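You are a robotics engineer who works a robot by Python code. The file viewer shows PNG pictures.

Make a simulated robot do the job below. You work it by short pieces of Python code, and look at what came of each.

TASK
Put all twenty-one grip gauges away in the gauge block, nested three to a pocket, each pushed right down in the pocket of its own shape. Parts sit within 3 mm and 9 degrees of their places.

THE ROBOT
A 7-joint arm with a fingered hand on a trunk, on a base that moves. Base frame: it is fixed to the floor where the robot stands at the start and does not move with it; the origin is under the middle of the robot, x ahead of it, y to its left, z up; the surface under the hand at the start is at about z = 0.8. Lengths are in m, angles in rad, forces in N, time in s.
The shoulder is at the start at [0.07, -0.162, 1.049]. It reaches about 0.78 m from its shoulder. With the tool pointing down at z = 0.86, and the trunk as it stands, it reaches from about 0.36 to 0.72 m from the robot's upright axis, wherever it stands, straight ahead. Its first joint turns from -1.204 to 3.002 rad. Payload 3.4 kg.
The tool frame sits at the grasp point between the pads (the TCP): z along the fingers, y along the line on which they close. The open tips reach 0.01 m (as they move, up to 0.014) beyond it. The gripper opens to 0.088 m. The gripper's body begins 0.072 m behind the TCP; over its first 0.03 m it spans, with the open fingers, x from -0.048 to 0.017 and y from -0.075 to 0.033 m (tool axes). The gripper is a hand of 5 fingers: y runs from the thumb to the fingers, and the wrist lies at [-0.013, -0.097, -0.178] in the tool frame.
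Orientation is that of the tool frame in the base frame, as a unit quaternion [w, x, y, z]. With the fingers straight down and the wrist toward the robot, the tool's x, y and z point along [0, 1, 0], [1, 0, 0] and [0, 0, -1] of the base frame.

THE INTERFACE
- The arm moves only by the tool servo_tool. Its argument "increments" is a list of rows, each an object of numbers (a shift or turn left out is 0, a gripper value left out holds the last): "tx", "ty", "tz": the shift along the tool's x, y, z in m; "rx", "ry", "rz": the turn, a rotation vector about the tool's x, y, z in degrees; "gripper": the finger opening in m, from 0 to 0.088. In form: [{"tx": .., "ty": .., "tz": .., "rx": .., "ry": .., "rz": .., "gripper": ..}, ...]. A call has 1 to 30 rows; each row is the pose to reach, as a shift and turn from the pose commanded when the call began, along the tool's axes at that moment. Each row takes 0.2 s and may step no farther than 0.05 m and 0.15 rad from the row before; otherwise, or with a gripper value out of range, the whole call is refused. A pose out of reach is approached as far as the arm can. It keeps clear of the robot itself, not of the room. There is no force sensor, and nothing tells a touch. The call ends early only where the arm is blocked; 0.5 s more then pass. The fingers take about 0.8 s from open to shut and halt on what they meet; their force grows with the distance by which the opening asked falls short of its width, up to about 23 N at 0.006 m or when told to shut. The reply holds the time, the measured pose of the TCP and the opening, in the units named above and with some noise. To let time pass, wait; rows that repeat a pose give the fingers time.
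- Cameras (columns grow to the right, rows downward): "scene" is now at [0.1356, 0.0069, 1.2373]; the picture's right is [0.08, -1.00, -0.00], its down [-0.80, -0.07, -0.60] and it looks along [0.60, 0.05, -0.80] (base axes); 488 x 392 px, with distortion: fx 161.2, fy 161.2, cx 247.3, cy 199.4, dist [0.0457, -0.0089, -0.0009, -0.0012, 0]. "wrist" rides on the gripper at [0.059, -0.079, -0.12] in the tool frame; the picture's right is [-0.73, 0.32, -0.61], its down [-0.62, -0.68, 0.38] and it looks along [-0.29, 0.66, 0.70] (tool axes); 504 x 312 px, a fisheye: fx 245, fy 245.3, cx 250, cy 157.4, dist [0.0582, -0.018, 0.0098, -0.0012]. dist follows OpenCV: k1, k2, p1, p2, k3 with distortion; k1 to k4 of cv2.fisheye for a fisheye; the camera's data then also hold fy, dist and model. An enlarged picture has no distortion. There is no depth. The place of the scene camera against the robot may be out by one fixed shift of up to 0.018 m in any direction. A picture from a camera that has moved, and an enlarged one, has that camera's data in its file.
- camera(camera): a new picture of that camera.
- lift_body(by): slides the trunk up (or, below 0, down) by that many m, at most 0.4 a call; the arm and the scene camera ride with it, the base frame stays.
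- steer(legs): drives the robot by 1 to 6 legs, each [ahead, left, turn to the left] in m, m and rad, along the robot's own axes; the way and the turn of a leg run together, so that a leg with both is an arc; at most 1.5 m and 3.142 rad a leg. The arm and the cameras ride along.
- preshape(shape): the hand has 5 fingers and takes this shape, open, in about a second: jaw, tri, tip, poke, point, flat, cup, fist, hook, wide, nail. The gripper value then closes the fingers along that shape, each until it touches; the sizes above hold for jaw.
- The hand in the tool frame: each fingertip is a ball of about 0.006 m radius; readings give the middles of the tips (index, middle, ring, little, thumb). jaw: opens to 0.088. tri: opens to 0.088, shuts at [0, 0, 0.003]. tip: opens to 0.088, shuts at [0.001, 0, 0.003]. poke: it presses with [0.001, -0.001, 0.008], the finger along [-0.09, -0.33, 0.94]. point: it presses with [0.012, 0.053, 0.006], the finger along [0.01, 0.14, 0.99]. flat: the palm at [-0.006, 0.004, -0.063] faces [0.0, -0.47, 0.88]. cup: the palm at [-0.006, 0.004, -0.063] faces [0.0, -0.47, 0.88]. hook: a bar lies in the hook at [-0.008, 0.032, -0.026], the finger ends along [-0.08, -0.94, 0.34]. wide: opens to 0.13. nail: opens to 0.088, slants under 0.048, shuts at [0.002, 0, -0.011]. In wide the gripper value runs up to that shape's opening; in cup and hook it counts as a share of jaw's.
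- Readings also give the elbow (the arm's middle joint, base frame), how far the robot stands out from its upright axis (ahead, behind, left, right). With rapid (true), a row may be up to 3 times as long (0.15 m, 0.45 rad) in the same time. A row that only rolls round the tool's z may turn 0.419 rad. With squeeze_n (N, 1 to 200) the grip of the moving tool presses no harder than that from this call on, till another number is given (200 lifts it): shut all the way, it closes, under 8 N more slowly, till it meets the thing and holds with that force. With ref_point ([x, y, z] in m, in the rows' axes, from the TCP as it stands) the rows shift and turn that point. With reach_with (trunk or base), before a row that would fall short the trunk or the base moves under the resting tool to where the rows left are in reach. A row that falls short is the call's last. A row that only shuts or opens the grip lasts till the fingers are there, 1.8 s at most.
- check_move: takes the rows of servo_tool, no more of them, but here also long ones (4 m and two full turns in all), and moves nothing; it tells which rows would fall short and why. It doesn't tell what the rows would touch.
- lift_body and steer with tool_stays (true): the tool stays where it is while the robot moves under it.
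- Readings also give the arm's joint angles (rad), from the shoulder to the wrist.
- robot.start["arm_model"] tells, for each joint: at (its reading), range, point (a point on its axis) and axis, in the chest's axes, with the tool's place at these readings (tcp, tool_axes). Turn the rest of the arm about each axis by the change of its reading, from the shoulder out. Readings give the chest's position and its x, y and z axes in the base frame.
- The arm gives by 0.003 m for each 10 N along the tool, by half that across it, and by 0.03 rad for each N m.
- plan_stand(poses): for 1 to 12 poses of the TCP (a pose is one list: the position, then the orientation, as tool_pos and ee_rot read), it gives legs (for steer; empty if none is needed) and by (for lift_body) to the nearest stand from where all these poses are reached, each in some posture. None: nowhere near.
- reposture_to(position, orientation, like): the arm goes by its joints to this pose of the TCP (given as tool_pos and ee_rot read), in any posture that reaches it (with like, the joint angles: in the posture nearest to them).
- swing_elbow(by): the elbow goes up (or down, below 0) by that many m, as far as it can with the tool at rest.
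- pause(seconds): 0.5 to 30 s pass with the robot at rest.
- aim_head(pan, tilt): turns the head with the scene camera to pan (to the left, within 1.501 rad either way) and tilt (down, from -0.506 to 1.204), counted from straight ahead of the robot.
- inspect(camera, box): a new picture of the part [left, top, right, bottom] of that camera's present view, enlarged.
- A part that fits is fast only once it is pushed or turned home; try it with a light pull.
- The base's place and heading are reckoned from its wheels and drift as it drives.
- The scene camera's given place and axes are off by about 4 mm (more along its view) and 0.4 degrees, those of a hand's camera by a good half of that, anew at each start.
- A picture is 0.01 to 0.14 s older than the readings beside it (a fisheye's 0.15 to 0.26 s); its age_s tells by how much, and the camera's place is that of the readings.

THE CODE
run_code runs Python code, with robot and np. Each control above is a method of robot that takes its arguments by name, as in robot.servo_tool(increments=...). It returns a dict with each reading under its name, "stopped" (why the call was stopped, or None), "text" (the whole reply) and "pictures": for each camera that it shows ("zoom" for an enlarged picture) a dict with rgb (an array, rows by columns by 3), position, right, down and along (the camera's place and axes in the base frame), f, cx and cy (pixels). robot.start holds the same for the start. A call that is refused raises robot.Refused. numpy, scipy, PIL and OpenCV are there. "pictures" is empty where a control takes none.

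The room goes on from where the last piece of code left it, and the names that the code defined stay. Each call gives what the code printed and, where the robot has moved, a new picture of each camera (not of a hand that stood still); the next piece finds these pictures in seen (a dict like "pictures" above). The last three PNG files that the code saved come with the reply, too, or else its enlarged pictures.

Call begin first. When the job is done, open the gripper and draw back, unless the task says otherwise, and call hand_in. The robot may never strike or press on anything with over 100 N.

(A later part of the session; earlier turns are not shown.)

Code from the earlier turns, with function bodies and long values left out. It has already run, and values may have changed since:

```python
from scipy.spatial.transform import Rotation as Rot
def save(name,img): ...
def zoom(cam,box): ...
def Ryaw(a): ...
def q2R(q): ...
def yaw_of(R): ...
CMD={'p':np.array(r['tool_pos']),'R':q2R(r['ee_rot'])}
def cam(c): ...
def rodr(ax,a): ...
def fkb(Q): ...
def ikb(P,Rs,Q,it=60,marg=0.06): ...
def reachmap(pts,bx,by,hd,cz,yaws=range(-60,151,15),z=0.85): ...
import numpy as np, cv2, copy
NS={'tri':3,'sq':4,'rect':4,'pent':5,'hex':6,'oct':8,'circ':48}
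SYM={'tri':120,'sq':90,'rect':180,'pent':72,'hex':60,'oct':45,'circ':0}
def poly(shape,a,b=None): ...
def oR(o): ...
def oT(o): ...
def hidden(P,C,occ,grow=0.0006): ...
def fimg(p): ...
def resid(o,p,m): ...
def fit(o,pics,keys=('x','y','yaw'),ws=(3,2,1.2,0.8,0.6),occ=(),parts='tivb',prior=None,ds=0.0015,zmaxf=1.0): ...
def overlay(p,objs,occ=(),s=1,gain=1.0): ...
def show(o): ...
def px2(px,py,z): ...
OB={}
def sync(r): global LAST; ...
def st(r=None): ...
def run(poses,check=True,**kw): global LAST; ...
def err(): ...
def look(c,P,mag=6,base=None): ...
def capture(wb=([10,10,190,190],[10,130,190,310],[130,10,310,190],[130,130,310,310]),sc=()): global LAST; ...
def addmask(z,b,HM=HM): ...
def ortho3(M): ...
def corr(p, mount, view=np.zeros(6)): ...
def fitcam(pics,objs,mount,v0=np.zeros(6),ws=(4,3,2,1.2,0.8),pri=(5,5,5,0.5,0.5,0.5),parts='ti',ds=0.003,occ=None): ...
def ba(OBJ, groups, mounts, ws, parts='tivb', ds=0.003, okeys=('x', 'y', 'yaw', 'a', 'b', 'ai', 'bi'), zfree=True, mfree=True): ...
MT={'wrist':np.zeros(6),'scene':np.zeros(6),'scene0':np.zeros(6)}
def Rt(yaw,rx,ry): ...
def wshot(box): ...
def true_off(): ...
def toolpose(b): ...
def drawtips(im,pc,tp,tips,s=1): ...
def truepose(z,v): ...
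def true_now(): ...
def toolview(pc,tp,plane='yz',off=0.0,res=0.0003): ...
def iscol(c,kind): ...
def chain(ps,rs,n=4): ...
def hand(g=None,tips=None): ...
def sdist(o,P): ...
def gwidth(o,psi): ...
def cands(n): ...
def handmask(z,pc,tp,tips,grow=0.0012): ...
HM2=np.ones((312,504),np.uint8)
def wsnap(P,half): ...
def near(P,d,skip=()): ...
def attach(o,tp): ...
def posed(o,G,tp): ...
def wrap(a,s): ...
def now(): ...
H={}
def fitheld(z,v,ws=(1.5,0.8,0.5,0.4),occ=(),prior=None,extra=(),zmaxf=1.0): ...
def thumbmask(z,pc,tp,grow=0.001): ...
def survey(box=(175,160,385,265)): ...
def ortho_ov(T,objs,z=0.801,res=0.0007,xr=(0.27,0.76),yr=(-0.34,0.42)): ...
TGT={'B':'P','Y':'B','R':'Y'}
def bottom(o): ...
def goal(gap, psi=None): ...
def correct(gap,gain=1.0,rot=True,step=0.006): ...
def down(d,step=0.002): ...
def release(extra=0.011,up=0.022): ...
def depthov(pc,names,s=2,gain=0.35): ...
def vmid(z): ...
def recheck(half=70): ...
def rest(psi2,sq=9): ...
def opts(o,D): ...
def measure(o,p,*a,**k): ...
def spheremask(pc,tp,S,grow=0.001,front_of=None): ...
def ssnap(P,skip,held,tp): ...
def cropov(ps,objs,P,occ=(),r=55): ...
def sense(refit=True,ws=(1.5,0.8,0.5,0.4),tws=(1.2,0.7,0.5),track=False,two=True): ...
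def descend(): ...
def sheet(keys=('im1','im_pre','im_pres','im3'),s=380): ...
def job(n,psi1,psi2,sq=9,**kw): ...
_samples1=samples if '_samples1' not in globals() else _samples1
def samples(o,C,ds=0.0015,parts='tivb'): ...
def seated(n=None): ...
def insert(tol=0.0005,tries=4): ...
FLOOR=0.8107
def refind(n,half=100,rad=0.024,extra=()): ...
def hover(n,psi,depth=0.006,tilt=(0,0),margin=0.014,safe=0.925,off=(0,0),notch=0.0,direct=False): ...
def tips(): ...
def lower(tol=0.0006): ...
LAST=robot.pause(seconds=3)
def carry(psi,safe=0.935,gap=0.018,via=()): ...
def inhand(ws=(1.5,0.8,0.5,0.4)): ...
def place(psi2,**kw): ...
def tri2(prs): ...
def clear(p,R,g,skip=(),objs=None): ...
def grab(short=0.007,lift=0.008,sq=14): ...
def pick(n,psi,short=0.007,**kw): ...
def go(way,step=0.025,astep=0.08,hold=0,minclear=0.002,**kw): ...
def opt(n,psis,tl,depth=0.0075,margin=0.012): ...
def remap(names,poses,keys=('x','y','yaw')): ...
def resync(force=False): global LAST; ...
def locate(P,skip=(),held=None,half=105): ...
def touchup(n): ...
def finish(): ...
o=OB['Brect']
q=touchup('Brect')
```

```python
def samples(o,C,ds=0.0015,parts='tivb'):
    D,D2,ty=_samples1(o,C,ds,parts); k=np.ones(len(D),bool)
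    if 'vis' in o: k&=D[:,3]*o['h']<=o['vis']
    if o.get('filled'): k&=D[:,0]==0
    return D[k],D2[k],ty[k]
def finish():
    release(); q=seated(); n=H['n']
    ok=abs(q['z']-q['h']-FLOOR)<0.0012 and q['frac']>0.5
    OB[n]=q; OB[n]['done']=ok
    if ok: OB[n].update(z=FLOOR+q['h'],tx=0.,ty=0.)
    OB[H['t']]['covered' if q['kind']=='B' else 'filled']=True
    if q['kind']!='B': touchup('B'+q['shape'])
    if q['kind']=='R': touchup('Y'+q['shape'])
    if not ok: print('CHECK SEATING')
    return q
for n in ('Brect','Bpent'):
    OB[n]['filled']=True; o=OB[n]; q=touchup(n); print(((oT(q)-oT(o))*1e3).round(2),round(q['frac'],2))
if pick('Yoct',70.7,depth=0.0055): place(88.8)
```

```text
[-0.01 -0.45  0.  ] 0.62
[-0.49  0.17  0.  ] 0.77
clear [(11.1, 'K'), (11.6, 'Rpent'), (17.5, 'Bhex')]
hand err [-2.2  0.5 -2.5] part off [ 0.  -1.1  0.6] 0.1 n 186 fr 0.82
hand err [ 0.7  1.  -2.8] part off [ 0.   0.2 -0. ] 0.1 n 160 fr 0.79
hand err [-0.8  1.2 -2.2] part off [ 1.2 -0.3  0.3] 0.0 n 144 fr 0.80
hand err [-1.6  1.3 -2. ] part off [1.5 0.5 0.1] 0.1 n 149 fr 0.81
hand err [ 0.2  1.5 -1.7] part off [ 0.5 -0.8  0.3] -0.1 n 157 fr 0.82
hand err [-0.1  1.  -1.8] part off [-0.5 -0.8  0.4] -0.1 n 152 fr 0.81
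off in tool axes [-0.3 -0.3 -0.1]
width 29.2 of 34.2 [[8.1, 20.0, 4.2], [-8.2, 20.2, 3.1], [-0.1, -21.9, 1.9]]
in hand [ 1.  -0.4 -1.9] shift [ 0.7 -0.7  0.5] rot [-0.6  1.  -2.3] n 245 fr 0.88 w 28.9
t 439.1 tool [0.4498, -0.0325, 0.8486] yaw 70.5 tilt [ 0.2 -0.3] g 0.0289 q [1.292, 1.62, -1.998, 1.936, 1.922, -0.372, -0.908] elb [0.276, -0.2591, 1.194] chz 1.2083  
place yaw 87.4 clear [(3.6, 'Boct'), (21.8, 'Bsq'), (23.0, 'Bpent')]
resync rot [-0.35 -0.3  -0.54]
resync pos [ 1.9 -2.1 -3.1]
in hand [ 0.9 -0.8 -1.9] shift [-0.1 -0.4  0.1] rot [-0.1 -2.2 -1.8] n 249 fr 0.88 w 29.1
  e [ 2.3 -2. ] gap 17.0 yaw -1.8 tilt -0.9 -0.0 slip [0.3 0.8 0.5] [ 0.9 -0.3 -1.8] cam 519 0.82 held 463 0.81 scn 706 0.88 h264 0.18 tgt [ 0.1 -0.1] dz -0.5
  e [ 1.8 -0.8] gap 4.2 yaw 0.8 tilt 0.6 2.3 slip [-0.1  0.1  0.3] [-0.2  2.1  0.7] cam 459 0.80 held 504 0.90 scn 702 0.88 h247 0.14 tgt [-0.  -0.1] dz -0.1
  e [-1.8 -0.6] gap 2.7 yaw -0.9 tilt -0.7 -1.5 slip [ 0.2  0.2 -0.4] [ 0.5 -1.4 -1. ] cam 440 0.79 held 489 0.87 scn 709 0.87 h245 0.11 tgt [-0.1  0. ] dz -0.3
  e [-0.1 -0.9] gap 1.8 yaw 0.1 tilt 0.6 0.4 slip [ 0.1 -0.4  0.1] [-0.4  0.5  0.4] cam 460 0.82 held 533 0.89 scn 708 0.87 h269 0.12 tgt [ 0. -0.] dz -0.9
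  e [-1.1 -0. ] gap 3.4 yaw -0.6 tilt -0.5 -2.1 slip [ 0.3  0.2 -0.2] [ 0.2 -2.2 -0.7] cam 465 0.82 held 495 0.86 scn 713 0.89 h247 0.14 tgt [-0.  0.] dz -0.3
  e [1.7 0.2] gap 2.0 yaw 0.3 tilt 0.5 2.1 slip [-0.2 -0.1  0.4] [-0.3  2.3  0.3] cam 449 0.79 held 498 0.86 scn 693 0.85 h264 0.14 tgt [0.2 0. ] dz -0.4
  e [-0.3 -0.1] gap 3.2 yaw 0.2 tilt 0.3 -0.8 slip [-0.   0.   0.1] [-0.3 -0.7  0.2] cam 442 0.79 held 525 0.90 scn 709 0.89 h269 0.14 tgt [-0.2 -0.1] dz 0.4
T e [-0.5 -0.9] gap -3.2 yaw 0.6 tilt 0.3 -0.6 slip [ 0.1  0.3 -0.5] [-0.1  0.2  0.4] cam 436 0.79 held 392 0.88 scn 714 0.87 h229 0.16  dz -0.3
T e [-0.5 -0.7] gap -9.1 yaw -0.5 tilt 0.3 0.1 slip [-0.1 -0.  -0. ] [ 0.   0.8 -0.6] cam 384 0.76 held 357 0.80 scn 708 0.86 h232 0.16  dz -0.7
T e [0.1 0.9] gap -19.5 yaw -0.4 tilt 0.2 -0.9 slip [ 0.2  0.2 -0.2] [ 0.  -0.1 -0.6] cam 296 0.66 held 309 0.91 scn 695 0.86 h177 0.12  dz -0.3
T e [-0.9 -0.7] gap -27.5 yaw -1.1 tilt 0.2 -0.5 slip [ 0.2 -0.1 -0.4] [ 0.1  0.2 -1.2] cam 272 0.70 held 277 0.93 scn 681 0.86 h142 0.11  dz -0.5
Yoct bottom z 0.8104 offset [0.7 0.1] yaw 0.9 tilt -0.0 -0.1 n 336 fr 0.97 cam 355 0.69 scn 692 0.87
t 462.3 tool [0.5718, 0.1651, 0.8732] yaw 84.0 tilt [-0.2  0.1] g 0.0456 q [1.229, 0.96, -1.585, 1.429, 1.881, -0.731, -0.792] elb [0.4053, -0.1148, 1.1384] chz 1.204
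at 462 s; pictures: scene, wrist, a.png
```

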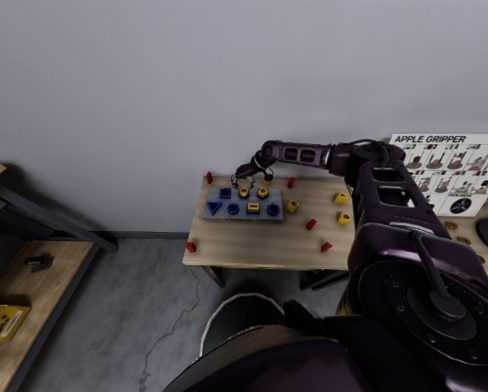

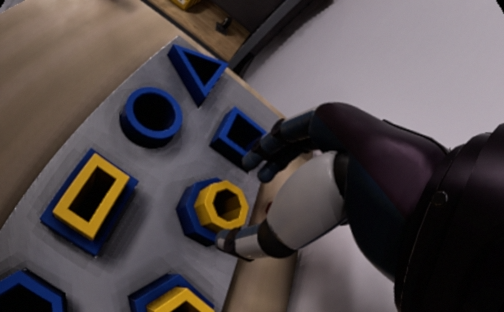

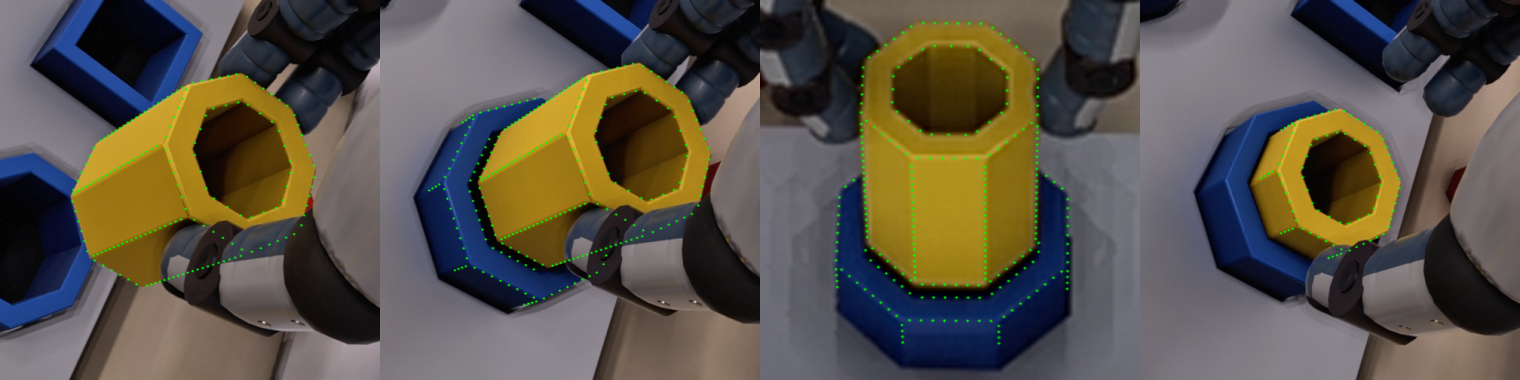

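```python
def correct(gap,gain=1.0,rot=True,step=0.006,rgain=0.5):
    S=H['S']; tp=S['tp']; q=S['q']; d=np.r_[S['e']*gain,gap-S['gap']]; Rn=CMD['R']
    if rot:
        p,R=goal(gap); rv=Rot.from_matrix(R@tp[1].T).as_rotvec()*[rgain,rgain,max(rgain,0.7)]; dR=Rot.from_rotvec(rv).as_matrix()
        arm=bottom(q)-tp[0]; d=d+arm-dR@arm; Rn=dR@CMD['R']
    go((CMD['p']+d,Rn),step=step,hold=1,check=False)
def insert(tol=0.0005,tries=4):
    for a in range(tries):
        correct(0.004,gain=0.75,rgain=0.7); S=sense()
        for i in range(6):
            if np.linalg.norm(S['e'])<tol+0.00006*i and abs(S['eyaw'])<1.2 and S['tilt']<1.5 and 0.0003<S['gap']<0.0045: break
            correct(0.0022,gain=0.55,rot=(abs(S['eyaw'])>0.8 or S['tilt']>1.0),rgain=0.4); S=sense()
        H['im_pre']=H['im2']; H['im_pres']=H.get('im4',H['im2'])
        if S['q']['frac']<0.45: raise RuntimeError('poor fit')
        correct(-0.003,rot=False,gain=0.6,step=0.0025); S=sense(track=True)
        if S['gap']>-0.002 and np.linalg.norm(S['slip'])<1.2:
            go((CMD['p']+np.r_[np.clip(S['e']*0.8,-0.001,0.001),-0.0018],CMD['R']),hold=1,check=False); S=sense(track=True)
        if S['gap']<-0.0018 and np.linalg.norm(S['slip'])<1.8 and S['tilt']<3.5: break
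        print('  not in; lifting'); go((CMD['p']+[0,0,0.007],CMD['R']),step=0.003,hold=1,check=False); sense(ws=(2.5,1.5,0.8,0.5))
    else: raise RuntimeError('did not enter')
    descend()
if pick('Ysq',44.6,depth=0.0055): place(88.8)
```

```text
clear [(17.5, 'K'), (29.4, 'table'), (36.2, 'Bhex')]
hand err [-2.8  0.7  0.4] part off [ 1.  -0.  -1.2] 0.1 n 212 fr 0.85
hand err [-0.6  2.8  1.8] part off [ 1.7 -1.2 -1.1] 0.1 n 157 fr 0.77
hand err [ 0.7  3.1 -0.3] part off [ 0.3 -0.1 -1.3] -0.1 n 162 fr 0.84
hand err [ 1.1  2.9 -2. ] part off [-0.8 -1.3  0.6] 0.0 n 150 fr 0.80
hand err [ 0.2  2.5 -2.2] part off [ 0.5 -2.8  0.8] 0.1 n 147 fr 0.78
off in tool axes [ 0.2 -0.7  1.3]
width 27.1 of 32.2 [[6.9, 19.8, 2.4], [-7.5, 19.6, 3.3], [-0.1, -19.9, 2.3]]
in hand [ 0.9 -0.1 -3.2] shift [ 1.1 -0.8  0.6] rot [ 0.1 -1.4 -1.6] n 252 fr 0.85 w 28.2
t 473.1 tool [0.5119, -0.0394, 0.8501] yaw 44.9 tilt [-0.   0.3] g 0.0282 q [1.08, 1.557, -1.738, 1.868, 1.25, -0.302, 0.127] elb [0.2888, -0.2486, 1.1855] chz 1.2053  
place yaw 87.2 clear [(2.4, 'Bsq'), (24.2, 'Boct'), (26.2, 'Yoct')]
in hand [ 0.2  0.4 -2.5] shift [-0.7  0.5  0.7] rot [0.6 1.8 0.5] n 258 fr 0.87 w 27.6
  e [ 0.9 -2.4] gap 17.0 yaw 0.1 tilt 0.1 0.4 slip [ 0.1 -0.1  0. ] [ 0.1 -0.   0.2] cam 455 0.88 held 470 0.82 scn 652 0.87 h211 0.07 tgt [ 0. -0.] dz -1.0
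  e [ 0.4 -0.4] gap 5.3 yaw 0.4 tilt 0.2 -0.4 slip [ 0.2 -0.1 -0.1] [-0.1 -0.3  0.3] cam 415 0.83 held 506 0.88 scn 636 0.86 h211 0.06 tgt [-0.1 -0. ] dz 0.2
  e [0.1 0.7] gap 4.5 yaw 0.6 tilt 0.4 -0.7 slip [ 0.3 -0.4 -0.5] [-0.3 -0.3  0.2] cam 400 0.80 held 463 0.80 scn 632 0.86 h209 0.13 tgt [-0.  -0.1] dz 2.0
  e [-0.7 -0.8] gap -1.3 yaw -0.3 tilt 0.5 -0.5 slip [-0.6  0.5  0.6] [-0.1  0.2 -0.8] cam 397 0.77 held 364 0.83 scn 630 0.83 h202 0.09 tgt [-0.  -0.1] dz -0.9
  e [-0.6 -0.4] gap 1.2 yaw -0.2 tilt 0.3 0.2 slip [-0.1 -0.3 -0.5] [0.2 0.7 0.1] cam 395 0.79 held 476 0.83 scn 638 0.85 h207 0.09 tgt [0.  0.2] dz -2.5
  e [-0.1 -0.7] gap 4.2 yaw 0.1 tilt 0.1 -0.3 slip [0.2 0.2 0.4] [ 0.2 -0.5  0.2] cam 422 0.84 held 470 0.82 scn 640 0.87 h211 0.08 tgt [0.1 0. ] dz 0.0
T e [0. 0.] gap -4.0 yaw -0.7 tilt 0.2 -0.4 slip [-0.1  0.1 -0. ] [-0.1 -0.  -0.7] cam 423 0.86 held 347 0.81 scn 634 0.84 h198 0.10  dz -0.9
T e [-0.1  0.5] gap -6.9 yaw -0.1 tilt 0.2 -0.5 slip [0.  0.2 0.1] [-0.2 -0.2 -0.2] cam 342 0.69 held 369 0.89 scn 613 0.83 h190 0.23  dz 1.2
T e [0.2 0.3] gap -17.6 yaw -0.3 tilt 0.4 -0.5 slip [ 0.1 -0.  -0.3] [-0.3 -0.2 -0.4] cam 341 0.71 held 311 0.86 scn 601 0.84 h161 0.11  dz 1.1
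T e [0.9 0.7] gap -26.9 yaw -0.5 tilt 0.5 -0.6 slip [ 0.1 -0.  -0.5] [-0.4 -0.1 -0.6] cam 313 0.73 held 253 0.79 scn 571 0.82 h144 0.08  dz 1.7
Ysq bottom z 0.8107 offset [-0.88 -0.13] yaw 0.2 tilt 0.4 -0.2 n 384 fr 0.96 cam 341 0.69 scn 599 0.80
t 492.1 tool [0.5702, 0.2468, 0.8699] yaw 87.8 tilt [0.6 0.9] g 0.044 q [1.166, 0.742, -1.447, 1.302, 1.749, -0.798, -0.735] elb [0.42, -0.0527, 1.1118] chz 1.2062
at 492 s; pictures: scene, wrist, a.png
```

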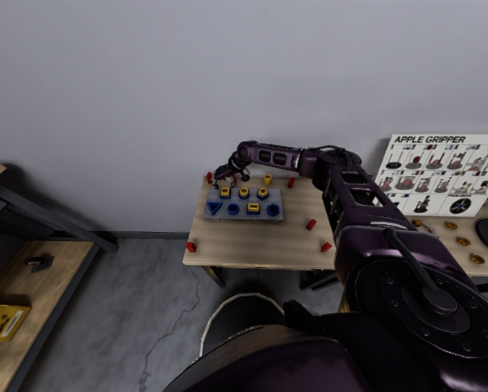

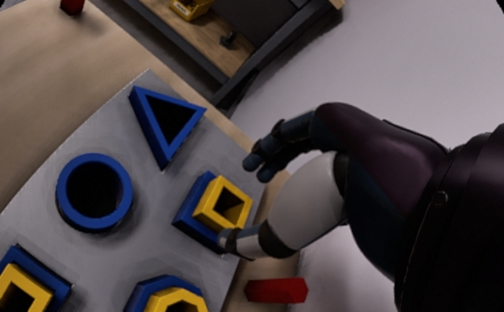

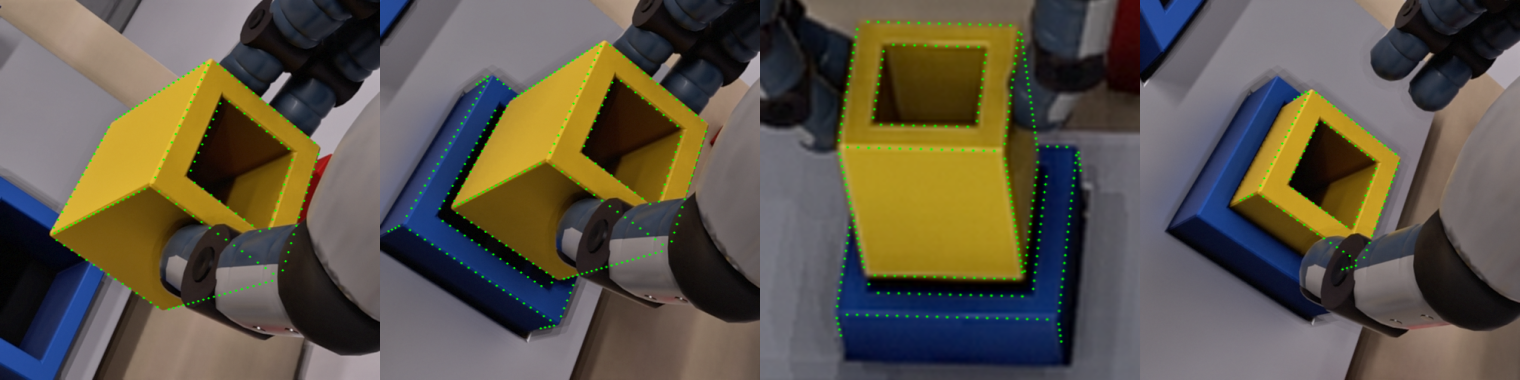

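```python
if OB['Ysq'].get('done'):
    if pick('Yhex',67.7,depth=0.0055): place(88.7)
```

```text
clear [(29.4, 'table'), (58.6, 'Ytri'), (70.7, 'Rcirc')]
hand err [ 0.8  1.9 -2.1] part off [ 0.4 -0.2  0.3] -0.6 n 165 fr 0.80
hand err [ 2.4  0.9 -1. ] part off [ 0.1 -0.7  0.7] -0.7 n 150 fr 0.82
hand err [2.9 2.3 1.1] part off [-1.2  0.5 -1.4] -1.1 n 135 fr 0.82
hand err [ 2.2  3.1 -0.7] part off [-0.1 -0.1 -0.1] -1.1 n 130 fr 0.82
hand err [ 2.   2.6 -1.1] part off [ 0.7 -0.3  0. ] -0.9 n 124 fr 0.79
off in tool axes [ 0.3 -0.2  0.9]
width 28.4 of 33.2 [[8.3, 20.5, 2.4], [-6.5, 21.1, 3.5], [0.2, -20.0, 2.6]]
in hand [ 0.2 -0.2 -3.6] shift [ 0.5 -0.3 -0.2] rot [-0.3  0.4  0.2] n 210 fr 0.88 w 28.9
t 505.3 tool [0.4535, -0.2276, 0.8486] yaw 68.0 tilt [-0.3  0.2] g 0.0289 q [1.206, 1.754, -2.019, 1.358, 2.775, -0.824, -1.909] elb [0.2361, -0.2738, 1.2002] chz 1.2024  
place yaw 89.3 clear [(2.2, 'Bhex'), (15.4, 'Yrect'), (17.5, 'Brect')]
resync pos [3.1 3.5 0. ]
in hand [ 0.   0.1 -3.4] shift [-0.2  0.2  0.2] rot [ 0.1  0.2 -0. ] n 207 fr 0.86 w 29.0
  e [0.8 1. ] gap 16.7 yaw -2.3 tilt -0.1 0.6 slip [-0.5  0.2  1.4] [ 0.2  0.2 -2. ] cam 205 0.64 held 353 0.66 scn 415 0.88 h220 0.08 tgt [-0.1 -0.1] dz 0.1
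  e [ 1.7 -0.1] gap 3.6 yaw -1.3 tilt -0.3 -0.0 slip [-0.   0.2 -0.9] [0.2 0.  0.8] cam 177 0.60 held 483 0.92 scn 424 0.84 h221 0.10 tgt [ 0.4 -0.2] dz -1.2
  e [-0.   0.3] gap 2.9 yaw 0.3 tilt -0.1 -0.1 slip [ 0.3 -0.5 -0.7] [-0.1 -0.   0. ] cam 215 0.66 held 490 0.93 scn 430 0.83 h220 0.14 tgt [-0.3  0.2] dz -1.2
T e [-0.3  0.1] gap -3.0 yaw 0.6 tilt -0.0 -0.1 slip [-0.3  0.5  0.6] [-0.1 -0.   0.3] cam 190 0.63 held 370 0.90 scn 436 0.83 h210 0.10  dz -0.6
T e [ 0.6 -0.4] gap -8.4 yaw 0.8 tilt 0.1 -0.7 slip [-0.1  0.7  0.7] [-0.2 -0.7  0.5] cam 182 0.60 held 336 0.85 scn 432 0.83 h198 0.10  dz -0.9
T e [ 0.2 -0.5] gap -17.9 yaw 0.8 tilt -0.0 -0.5 slip [-0.2  0.7  0.5] [-0.  -0.5  0.5] cam 163 0.58 held 294 0.87 scn 438 0.83 h164 0.07  dz 0.3
T e [-0.1 -0.3] gap -27.0 yaw 1.0 tilt -0.1 -0.3 slip [-0.4  0.8  0.5] [ 0.1 -0.2  0.7] cam 133 0.55 held 252 0.88 scn 439 0.84 h148 0.11  dz 0.9
Yhex bottom z 0.8102 offset [ 0.12 -0.38] yaw -1.1 tilt -0.5 -0.3 n 316 fr 0.88 cam 169 0.58 scn 426 0.81
t 522.2 tool [0.4896, 0.0438, 0.8693] yaw 87.0 tilt [ 0.9 -0. ] g 0.0443 q [0.927, 1.382, -1.389, 1.81, 1.892, -0.679, -0.963] elb [0.3232, -0.2205, 1.1584] chz 1.2061
at 522 s; pictures: scene, wrist, a.png
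```

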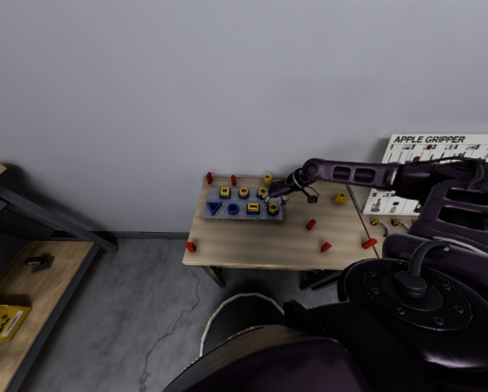

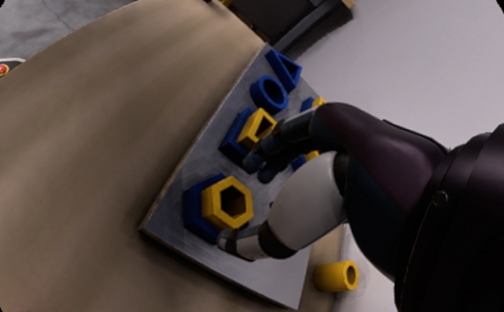

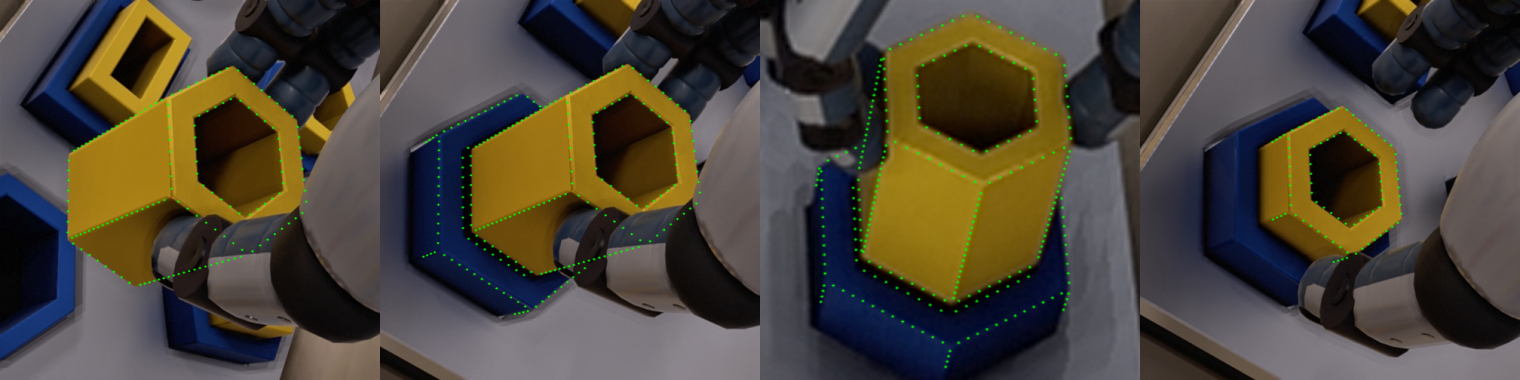

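```python
go(([*CMD['p'][:2],0.93],CMD['R']),step=0.02)
go(([0.58,0.05,0.93],Rt(80,0,-20)))
if pick('Ycirc',80,tilt=(0,-20),depth=0.0065): place(88)
```

```text
clear [(14.9, 'wall'), (26.4, 'table'), (42.9, 'K')]
resync pos [-1.  -2.4 -3.3]
hand err [-0.1 -0.3 -1.3] part off [-1.2 -0.1  1. ] 0.0 n 158 fr 0.93
hand err [ 0.3  2.2 -1.4] part off [-1.1 -0.7  0.7] 0.0 n 149 fr 0.93
hand err [-0.3  3.5  0.5] part off [-0.8 -2.1  0.7] 0.0 n 127 fr 0.89
hand err [-0.7  4.   0.8] part off [-0.6 -0.3  0.8] 0.0 n 127 fr 0.89
off in tool axes [ 0.4  1.  -1.1]
width 27.5 of 33.0 [[6.6, 19.7, 3.1], [-8.2, 20.2, 2.6], [0.6, -19.1, 2.5]]
in hand [-2.  -0.1 -2.7] shift [ 0.6  0.9 -0.7] rot [-0.4 -3.7  0.1] n 204 fr 0.90 w 27.9
t 533.9 tool [0.6566, 0.0563, 0.8484] yaw 80.6 tilt [19.1 -3.3] g 0.0279 q [0.983, 1.065, -1.325, 1.251, 1.813, -0.579, -1.173] elb [0.3776, -0.1522, 1.1127] chz 1.2046  
place yaw 88.0 clear [(2.0, 'Bcirc'), (21.1, 'Btri'), (21.7, 'Brect')]
resync pos [-1.8 -0.6  4.6]
in hand [-1.8 -0.3 -2.4] shift [ 0.2 -0.2  0.3] rot [-0.3 -3.4  0.1] n 209 fr 0.90 w 27.3
  e [-1.  -1.7] gap 15.9 yaw 0.0 tilt -0.2 0.4 slip [-0.4  0.8  1.2] [ 0.5  0.2 -0.1] cam 405 0.80 held 390 0.84 scn 366 0.86 h191 0.21 tgt [-0.1 -0.1] dz -1.0
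  e [-0.8  0. ] gap 3.8 yaw 0.0 tilt -0.3 -0.9 slip [-0.1  0.2  0.3] [ 0.1 -0.9 -0. ] cam 394 0.82 held 369 0.81 scn 324 0.86 h171 0.15 tgt [ 0.  -0.1] dz -1.0
  e [0.3 0.1] gap 3.4 yaw 0.0 tilt -1.1 -0.9 slip [ 0.4  0.1 -0.4] [ 0.8 -0.2 -0.2] cam 377 0.80 held 387 0.84 scn 327 0.86 h174 0.14 tgt [ 0. -0.] dz -0.2
T e [ 0.8 -0.7] gap -3.8 yaw 0.0 tilt -0.8 -1.7 slip [-0.1 -0.1  0.1] [-0.4 -0.6  0.1] cam 338 0.72 held 296 0.84 scn 295 0.79 h155 0.19  dz -1.0
T e [ 0.5 -0.4] gap -8.5 yaw 0.0 tilt -0.7 -1.5 slip [ 0.  -0.2  0.2] [-0.5 -0.4  0.1] cam 354 0.76 held 276 0.83 scn 311 0.82 h147 0.13  dz -0.5
T e [ 1.1 -0.6] gap -21.2 yaw 0.0 tilt -0.9 -1.6 slip [ 0.4 -0.2 -0.2] [-0.2 -0.7  0.1] cam 328 0.79 held 218 0.76 scn 321 0.83 h124 0.22  dz -2.5
T e [1.4 0.4] gap -26.2 yaw 0.0 tilt -0.9 -1.6 slip [ 0.4 -0.   0.4] [-0.3 -0.6  0.1] cam 299 0.76 held 224 0.81 scn 315 0.81 h123 0.26  dz -0.6
Ycirc bottom z 0.8108 offset [ 0.31 -0.18] yaw 0.0 tilt 0.6 -1.5 n 356 fr 0.86 cam 356 0.72 scn 307 0.75
t 552.4 tool [0.491, 0.2067, 0.8749] yaw 88.1 tilt [12.9 -0.9] g 0.0435 q [1.061, 1.007, -1.454, 1.934, 1.058, -0.714, -0.143] elb [0.392, -0.1308, 1.113] chz 1.2018
at 552 s; pictures: scene, wrist, a.png
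```

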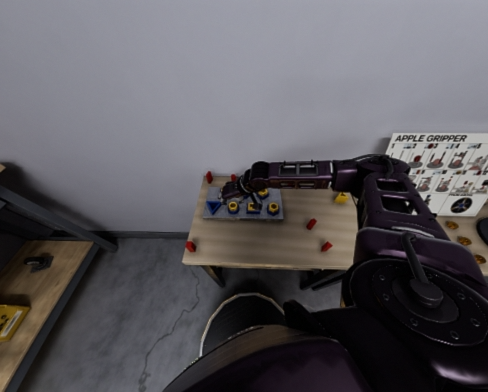

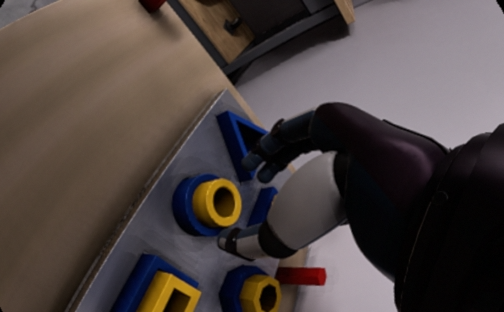

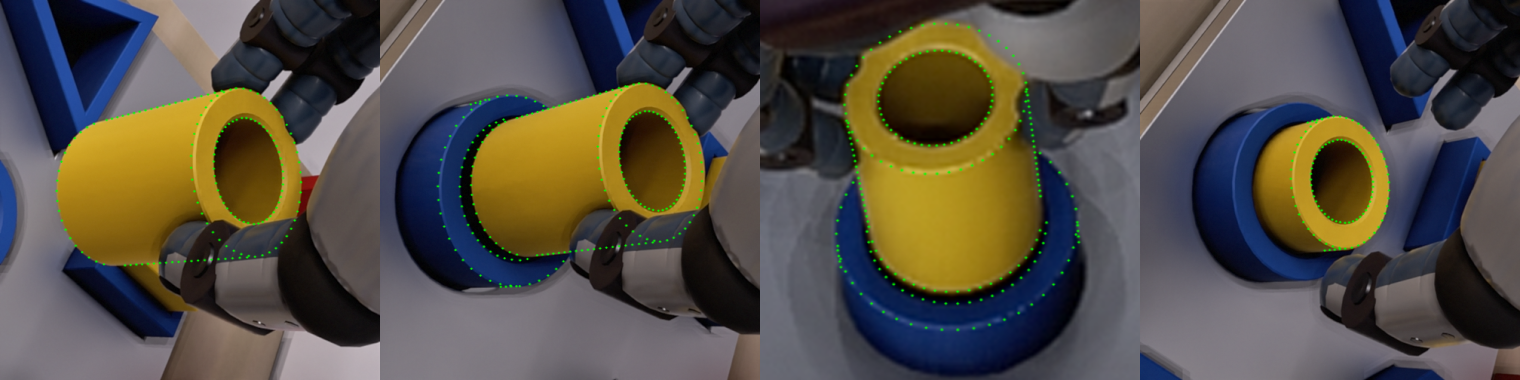

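```python
go(([*CMD['p'][:2],0.935],CMD['R']),step=0.02)
go(([0.54,-0.1,0.935],20))
if pick('Ytri',-10.5,short=0.0086,depth=0.006,notch=0.0088,margin=0.020):
    LAST=robot.pause(seconds=2); inhand(); print(tips())
```

```text
clear [(27.3, 'poster'), (28.9, 'table'), (85.1, 'wall')]
resync rot [0.26 0.22 0.68]
hand err [ 3.1  0.5 -1.4] part off [ 0.1 -0.8 -0.5] 0.0 n 200 fr 1.00
hand err [1.4 2.5 0.8] part off [ 0.2 -1.9 -1.3] -0.0 n 121 fr 0.80
hand err [2.2 1.3 1.6] part off [-0.2 -0.8 -2.5] -0.0 n 138 fr 0.95
off in tool axes [-0.5  1.2 -1.3]
width 23.7 of 29.1 [[8.5, 17.8, 3.9], [-9.2, 17.2, 3.1], [-0.7, -17.8, 1.8]]
in hand [ 0.2 -1.8 -4.4] shift [-0.3  1.3 -2.7] rot [-0.1  0.9  0. ] n 185 fr 0.82 w 23.5
t 566.1 tool [0.5578, -0.2467, 0.8469] yaw -10.9 tilt [-0.3 -0.1] g 0.0235 q [0.853, 1.674, -1.604, 1.55, 0.805, -0.361, 1.227] elb [0.2643, -0.2635, 1.2025] chz 1.1981  
in hand [-0.1 -1.2 -3.4] shift [-0.3  0.7  1. ] rot [0.4 0.4 0.1] n 217 fr 0.96 w 23.1
[[8.5, 17.8, 3.9], [-7.8, 16.9, 2.9], [0.0, -18.2, 1.9]]
at 568 s; pictures: scene, wrist, a.png
```

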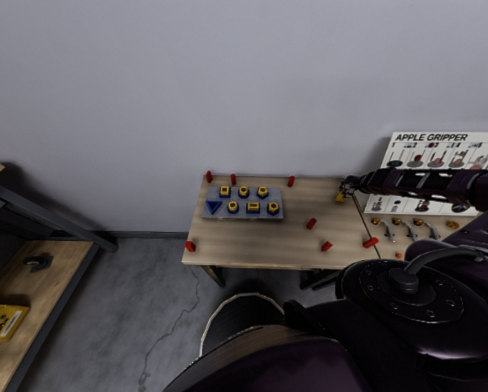

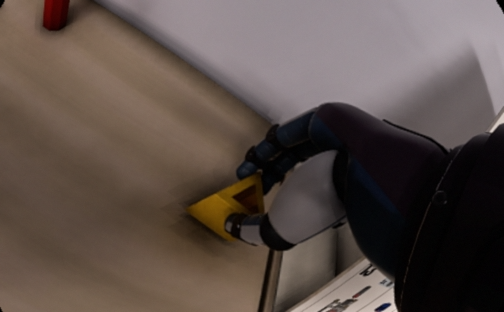

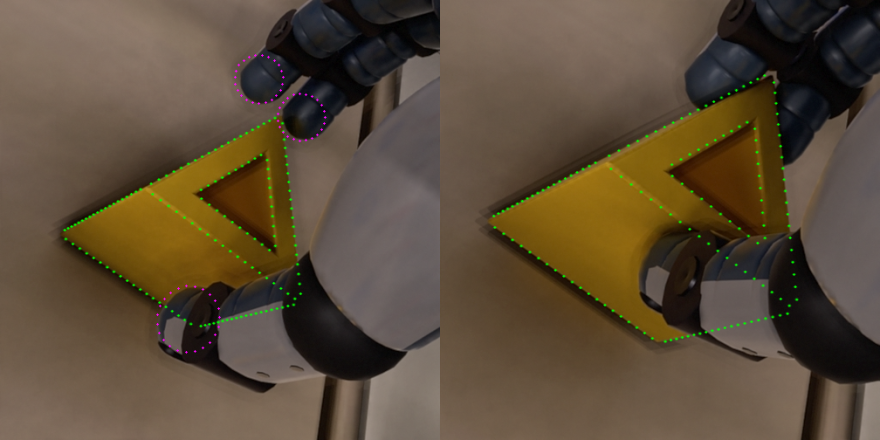

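```python
s=open('fitlib9.py').read(); s=s[s.index('def sense('):s.index('def insert(')]
s=s.replace("prior=dict(x=1.5,y=1.5,z=1.5,yaw=3,tx=2,ty=2),zmaxf=zm)","prior=dict(x=1.5,y=1.5,z=0.01 if H.get('fixz') else 1.5,yaw=3,tx=2,ty=2),zmaxf=zm)")
s=s.replace("z=1.0 if ex else 0.02","z=1.0 if (ex and not H.get('fixz')) else 0.02")
s=s.replace("H['S']=S;","H.setdefault('Gs',[]).append(G); H['S']=S;")
open('fitlib11.py','w').write(s); exec(s)
def side_measure(psi=100,gap=0.02):
    o=H['o0']; H['t']=TGT[o['kind']]+o['shape']; t=OB[H['t']]
    R=Ryaw(psi)@Ryaw(H['psi']).T@H['R']; p=oT(t)+[0,0,gap+o['h']]-R@H['G'][0]
    go(([*CMD['p'][:2],0.945],CMD['R']),step=0.02); go(([p[0],p[1],0.945],R),hold=1); resync(); inhand(ws=(3,2,1.2,0.7,0.5,0.4))
    go((p,R),step=0.012,hold=1); H['Gs']=[]
    for i in range(3):
        sense(ws=(2.5,1.5,0.8,0.5,0.4),refit=(i==2)); print((H['G'][0]*1e3).round(2))
        if i<2: go((CMD['p']+[0,0,-0.002],R),hold=1,check=False)
    H['G']=(np.mean([g[0] for g in H['Gs']],0),H['G'][1]); H['fixz']=True
def place2(psi2):
    p,R=goal(0.016,psi2); print('place yaw %.1f'%yaw_of(R)); go((p,R),hold=1); resync(); sense(ws=(2.5,1.5,0.8,0.5,0.4)); insert(); finish(); sheet()
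try:
    go(([*CMD['p'][:2],0.925],CMD['R']),step=0.02); go(([0.53,-0.1,0.945],20))
    side_measure(100); sheet(('im1','im2','im4'))
except RuntimeError as e: print('ERR',e)
st()
```

```text
resync pos [ 7.   1.1 -3. ]
in hand [ 0.1 -1.  -4.3] shift [ 0.3  0.1 -0.8] rot [ 0.3 -0.8 -1.4] n 206 fr 0.90 w 23.6
  e [-0.1  0.5] gap 18.1 yaw -41.0 tilt -1.2 1.5 slip [-0.5  0.5  3.3] [0.2 1.1 0.9] cam 300 0.81 held 314 0.65 scn 401 0.83 h171 0.08  dz 0.6
[-0.37 -0.59 -0.95]
  e [0.2 1.1] gap 17.7 yaw -41.0 tilt -0.9 1.3 slip [ 0.3 -0.4 -2.7] [-0.3 -0.2 -0.1] cam 289 0.79 held 421 0.89 scn 388 0.83 h162 0.30  dz -0.5
[-0.07 -0.94 -3.67]
  e [-0.2  0.5] gap 13.0 yaw -41.1 tilt -1.3 1.5 slip [-0.3  0.6  0.6] [0.3 0.1 0. ] cam 299 0.81 held 423 0.87 scn 376 0.82 h171 0.10 tgt [0.1 0. ] dz -2.7
[-0.41 -0.39 -3.07]
t 578.8 tool [0.5036, 0.2885, 0.889] yaw 99.5 tilt [-0.1 -0.2] g 0.0237 q [1.087, 0.684, -1.258, 1.522, 1.557, -0.997, -0.616] elb [0.4199, -0.0398, 1.085] chz 1.1959
at 579 s; pictures: scene, wrist, a.png
```

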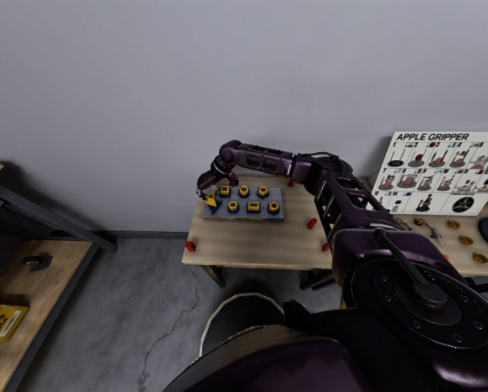

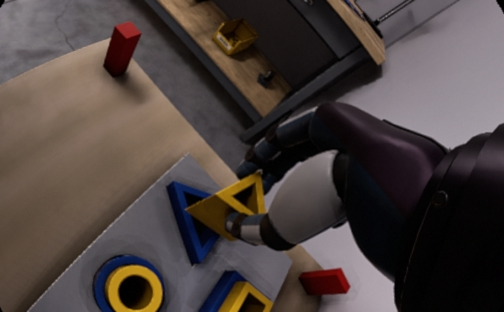

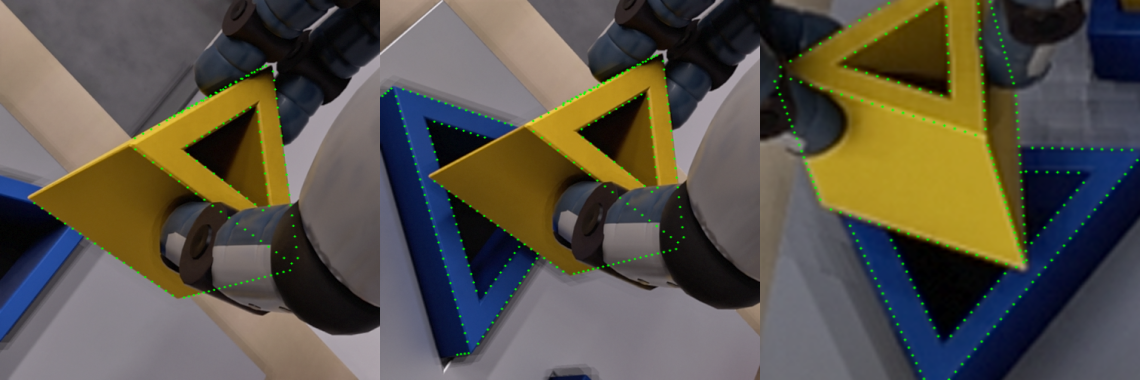

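```python
H['G']=(np.mean([g[0] for g in H['Gs'][1:]],0),H['G'][1])
try: place2(58.8)
except RuntimeError as e: print('ERR',e); sheet(('im1','im2','im4'))
st()
```

```text
place yaw 58.4
  e [-0.7 -0.5] gap 15.3 yaw 3.0 tilt -0.4 -0.2 slip [ 0.6  0.2 -0. ] [ 0.1 -0.3  3.1] cam 196 0.52 held 221 0.98 scn 335 0.84 h0 9.00 tgt [0.  0.1] dz -0.7
  e [-0.3  0.4] gap 4.4 yaw -0.6 tilt 0.5 0.6 slip [-0.6 -0.1  0. ] [-0.2  0.7 -2. ] cam 271 0.79 held 217 0.97 scn 292 0.80 h0 9.00 tgt [-0.1  0.1] dz -0.3
T e [0.7 0. ] gap -2.6 yaw -1.0 tilt 0.4 0.5 slip [ 0.2 -0.8 -0. ] [ 0.1 -0.1 -0.4] cam 270 0.76 held 167 0.95 scn 271 0.79 h0 9.00  dz 0.1
T e [ 0.3 -0.9] gap -6.5 yaw -0.6 tilt -0.1 0.1 slip [ 0.2 -0.6 -0. ] [ 0.3 -0.7  0. ] cam 247 0.71 held 161 0.95 scn 270 0.78 h0 9.00  dz 1.2
T e [ 0.6 -0.5] gap -17.2 yaw -1.6 tilt 0.4 0.3 slip [ 0.5 -0.7 -0. ] [ 0.  -0.3 -0.9] cam 216 0.68 held 135 0.88 scn 243 0.73 h0 9.00  dz 1.5
T e [ 0.1 -0.2] gap -27.1 yaw -1.4 tilt 0.5 0.2 slip [-0.1 -0.   0. ] [ 0.  -0.2 -0.6] cam 221 0.75 held 129 0.91 scn 232 0.79 h0 9.00  dz 2.1
Ytri bottom z 0.8112 offset [-1.34 -0.21] yaw 0.3 tilt 0.0 0.1 n 162 fr 1.00 cam 210 0.73 scn 268 0.78
t 592.4 tool [0.5035, 0.288, 0.8677] yaw 60.1 tilt [1.6 0.2] g 0.0403 q [0.969, 0.721, -1.279, 1.784, 0.792, -0.951, 0.501] elb [0.401, -0.0557, 1.062] chz 1.1993
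at 592 s; pictures: scene, wrist, a.png
```

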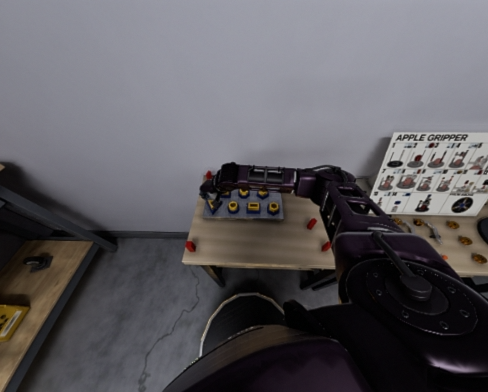

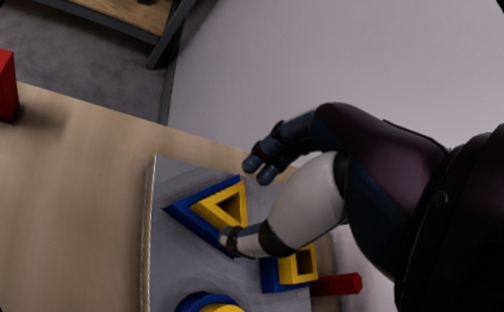

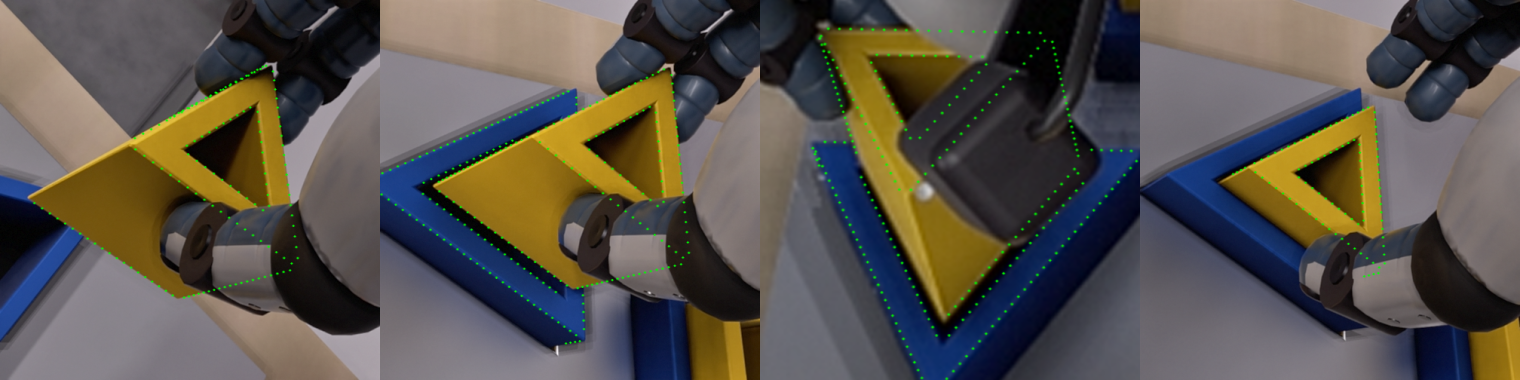

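```python
go(([*CMD['p'][:2],0.945],CMD['R']),step=0.02); H.clear()
pcs=remap([k+s for k in 'BY' for s in NS],[([0.55,0.24,0.945],40),([0.55,0.2,0.945],95),([0.55,0.09,0.945],55)])
save('a.png',np.hstack([overlay(p,[o for o in OB.values() if o['kind'] in 'BYR'],occ=list(OB.values()),gain=0.8) for p in (pcs[2],pcs[6],pcs[10])])); st()
for s in NS: cands('R'+s)
```

```text
wrist [-1.38 -0.75 -0.78 -0.3   0.03  0.96] 1159 0.81
scene [ 0.01 -0.14 -0.47 -0.04 -0.02  0.08] 1102 0.84
wrist [-2.41  2.87 -0.42 -0.24  0.03 -1.71] 1440 0.78
scene [-0.24 -0.41 -0.52 -0.03 -0.04  0.08] 1187 0.85
wrist [ 1.6  -0.79  0.21 -0.03 -0.03  0.03] 2083 0.83
scene [-0.5  -0.48 -0.47 -0.03 -0.04  0.07] 1204 0.85
Btri off [-0.95 -0.18] yaw 0.2 n 1249 fr 0.85 bottom 0.8106
Bsq off [-0.99 -0.13] yaw -0.0 n 1056 fr 0.85 bottom 0.8110
Brect off [ 0.78 -0.75] yaw 0.3 n 637 fr 0.72 bottom 0.8114
Bpent off [ 0.27 -0.42] yaw 0.3 n 574 fr 0.85 bottom 0.8106
Bhex off [ 0.23 -0.17] yaw -1.3 n 421 fr 0.67 bottom 0.8110
Boct off [0.22 0.3 ] yaw 2.0 n 1012 fr 0.83 bottom 0.8106
Bcirc off [ 0.58 -0.65] yaw 0.0 n 603 fr 0.76 bottom 0.8105
Ytri off [-0.95 -0.19] yaw 0.4 n 1695 fr 0.98 bottom 0.8108
Ysq off [-1.2  -0.13] yaw 0.3 n 1697 fr 0.96 bottom 0.8109
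Yrect off [ 1.02 -1.2 ] yaw 0.1 n 1264 fr 0.92 bottom 0.8109
Ypent off [ 0.85 -0.56] yaw 1.7 n 864 fr 0.97 bottom 0.8110
Yhex off [ 0.26 -0.34] yaw -0.9 n 781 fr 0.92 bottom 0.8107
Yoct off [0.5  0.06] yaw 2.6 n 1567 fr 0.93 bottom 0.8110
Ycirc off [ 0.4  -0.28] yaw 0.0 n 1699 fr 0.85 bottom 0.8106
t 600.2 tool [0.5487, 0.0908, 0.9441] yaw 54.7 tilt [-0.1 -0.2] g 0.0403 q [0.984, 1.297, -1.138, 1.916, 1.312, -0.857, 0.112] elb [0.3457, -0.2015, 1.1494] chz 1.1994  
Rtri  | 10 notch 40 Rpent | 70 flat 42 table | 130 notch 42 table
Rsq  | 1  42 table | 91  42 table
Rrect  | -19 long -3 wall | 71 short -8 wall
Rpent  | -20 notch 42 table | 16 flat 42 table | 52 notch 42 table | 88 flat 42 table | 124 notch 42 table
Rhex  | -9  7 wall | 51  2 wall | 111  -37 wall
Roct  | -3  12 wall | 42  9 wall | 87  6 wall | 132  -59 wall
Rcirc  | -15  42 table | 0  42 table | 15  42 table | 30  42 table | 45  42 table | 60  42 table | 75  42 table | 90  42 table | 105  42 table | 120  42 table
at 600 s; pictures: scene, wrist, a.png
```

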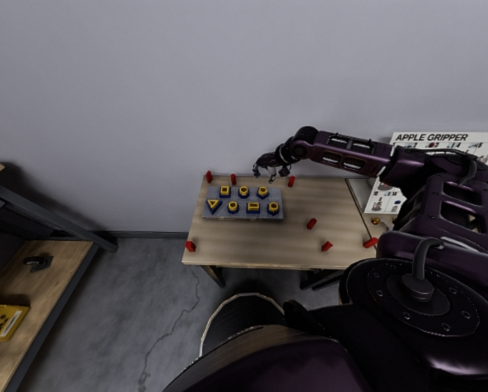

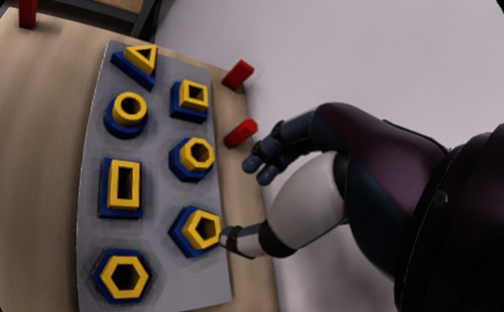

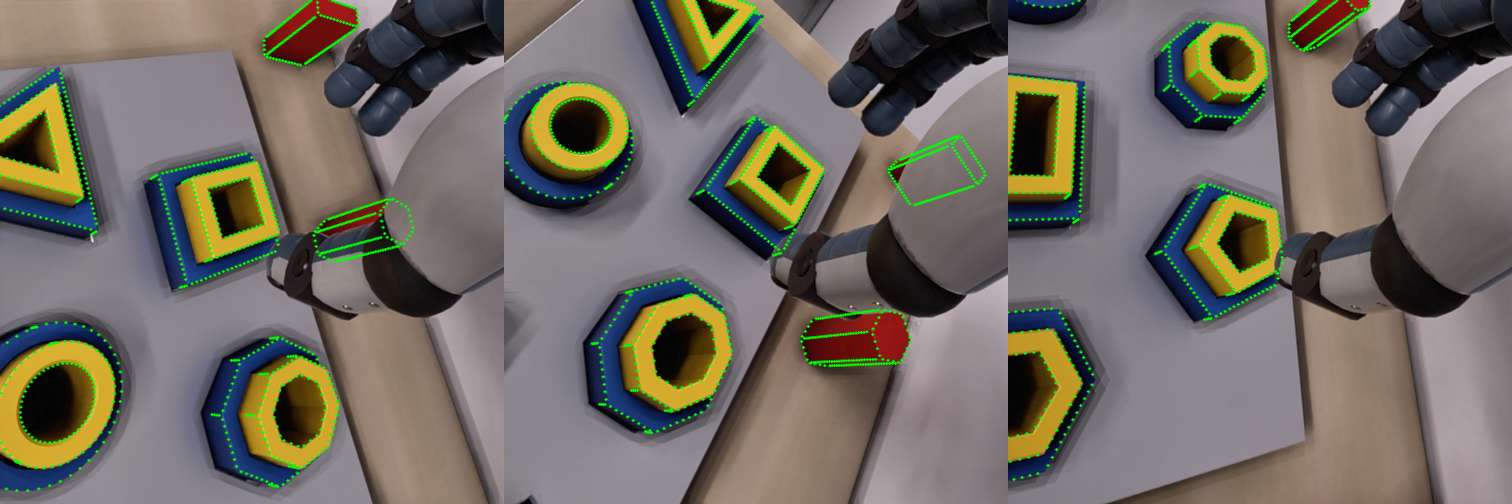

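```python
def settle():
    global LAST
    LAST=robot.pause(seconds=0.5)
def _wrapsettle(f):
    def g(*a,**k):
        settle(); return f(*a,**k)
    g._raw=f; return g
for nm in ('sense','recheck','inhand','seated'):
    f=globals()[nm]; globals()[nm]=_wrapsettle(getattr(f,'_raw',f))
def place(psi2,**kw):
    try:
        carry(psi2,safe=0.955,**kw); insert(); finish(); sheet()
    except RuntimeError as e:
        print('ERR',e); sheet(('im0','im1','im2','im4'))
    st()
if pick('Rsq',90.5,depth=0.006): 
    inhand()
```

```text
clear [(43.0, 'table'), (107.4, 'K'), (310.9, 'wall')]
hand err [-0.1  1.4 -0.4] part off [0.1 0.  0.4] -0.5 n 165 fr 0.93
hand err [ 1.4  1.  -2.1] part off [-0.6  0.2  1.4] -0.8 n 133 fr 0.87
hand err [ 0.6  1.1 -2. ] part off [-0.3 -0.9  0.7] -0.8 n 119 fr 0.90
hand err [ 1.1  1.7 -2.6] part off [-0.9 -0.8  0.3] -1.0 n 129 fr 0.97
off in tool axes [-0.4  0.7  1. ]
width 13.7 of 18.8 [[6.8, 14.1, 2.4], [-7.5, 13.9, 2.6], [-0.6, -13.3, 1.6]]
in hand [ 0.1  0.7 -3.8] shift [-0.2  1.4  0.2] rot [1.3 0.3 0.7] n 190 fr 0.91 w 14.8
t 613.1 tool [0.3359, 0.3445, 0.8622] yaw 90.0 tilt [ 0.1 -0.2] g 0.0148 q [0.927, 0.548, -1.393, 2.023, 0.812, -1.03, 0.325] elb [0.3981, -0.0102, 1.0351] chz 1.1983  
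in hand [ 0.1  0.8 -3.7] shift [-0.   0.1  0.1] rot [0. 0. 0.] n 190 fr 0.91 w 14.8
at 614 s; pictures: scene, wrist, a.png
```

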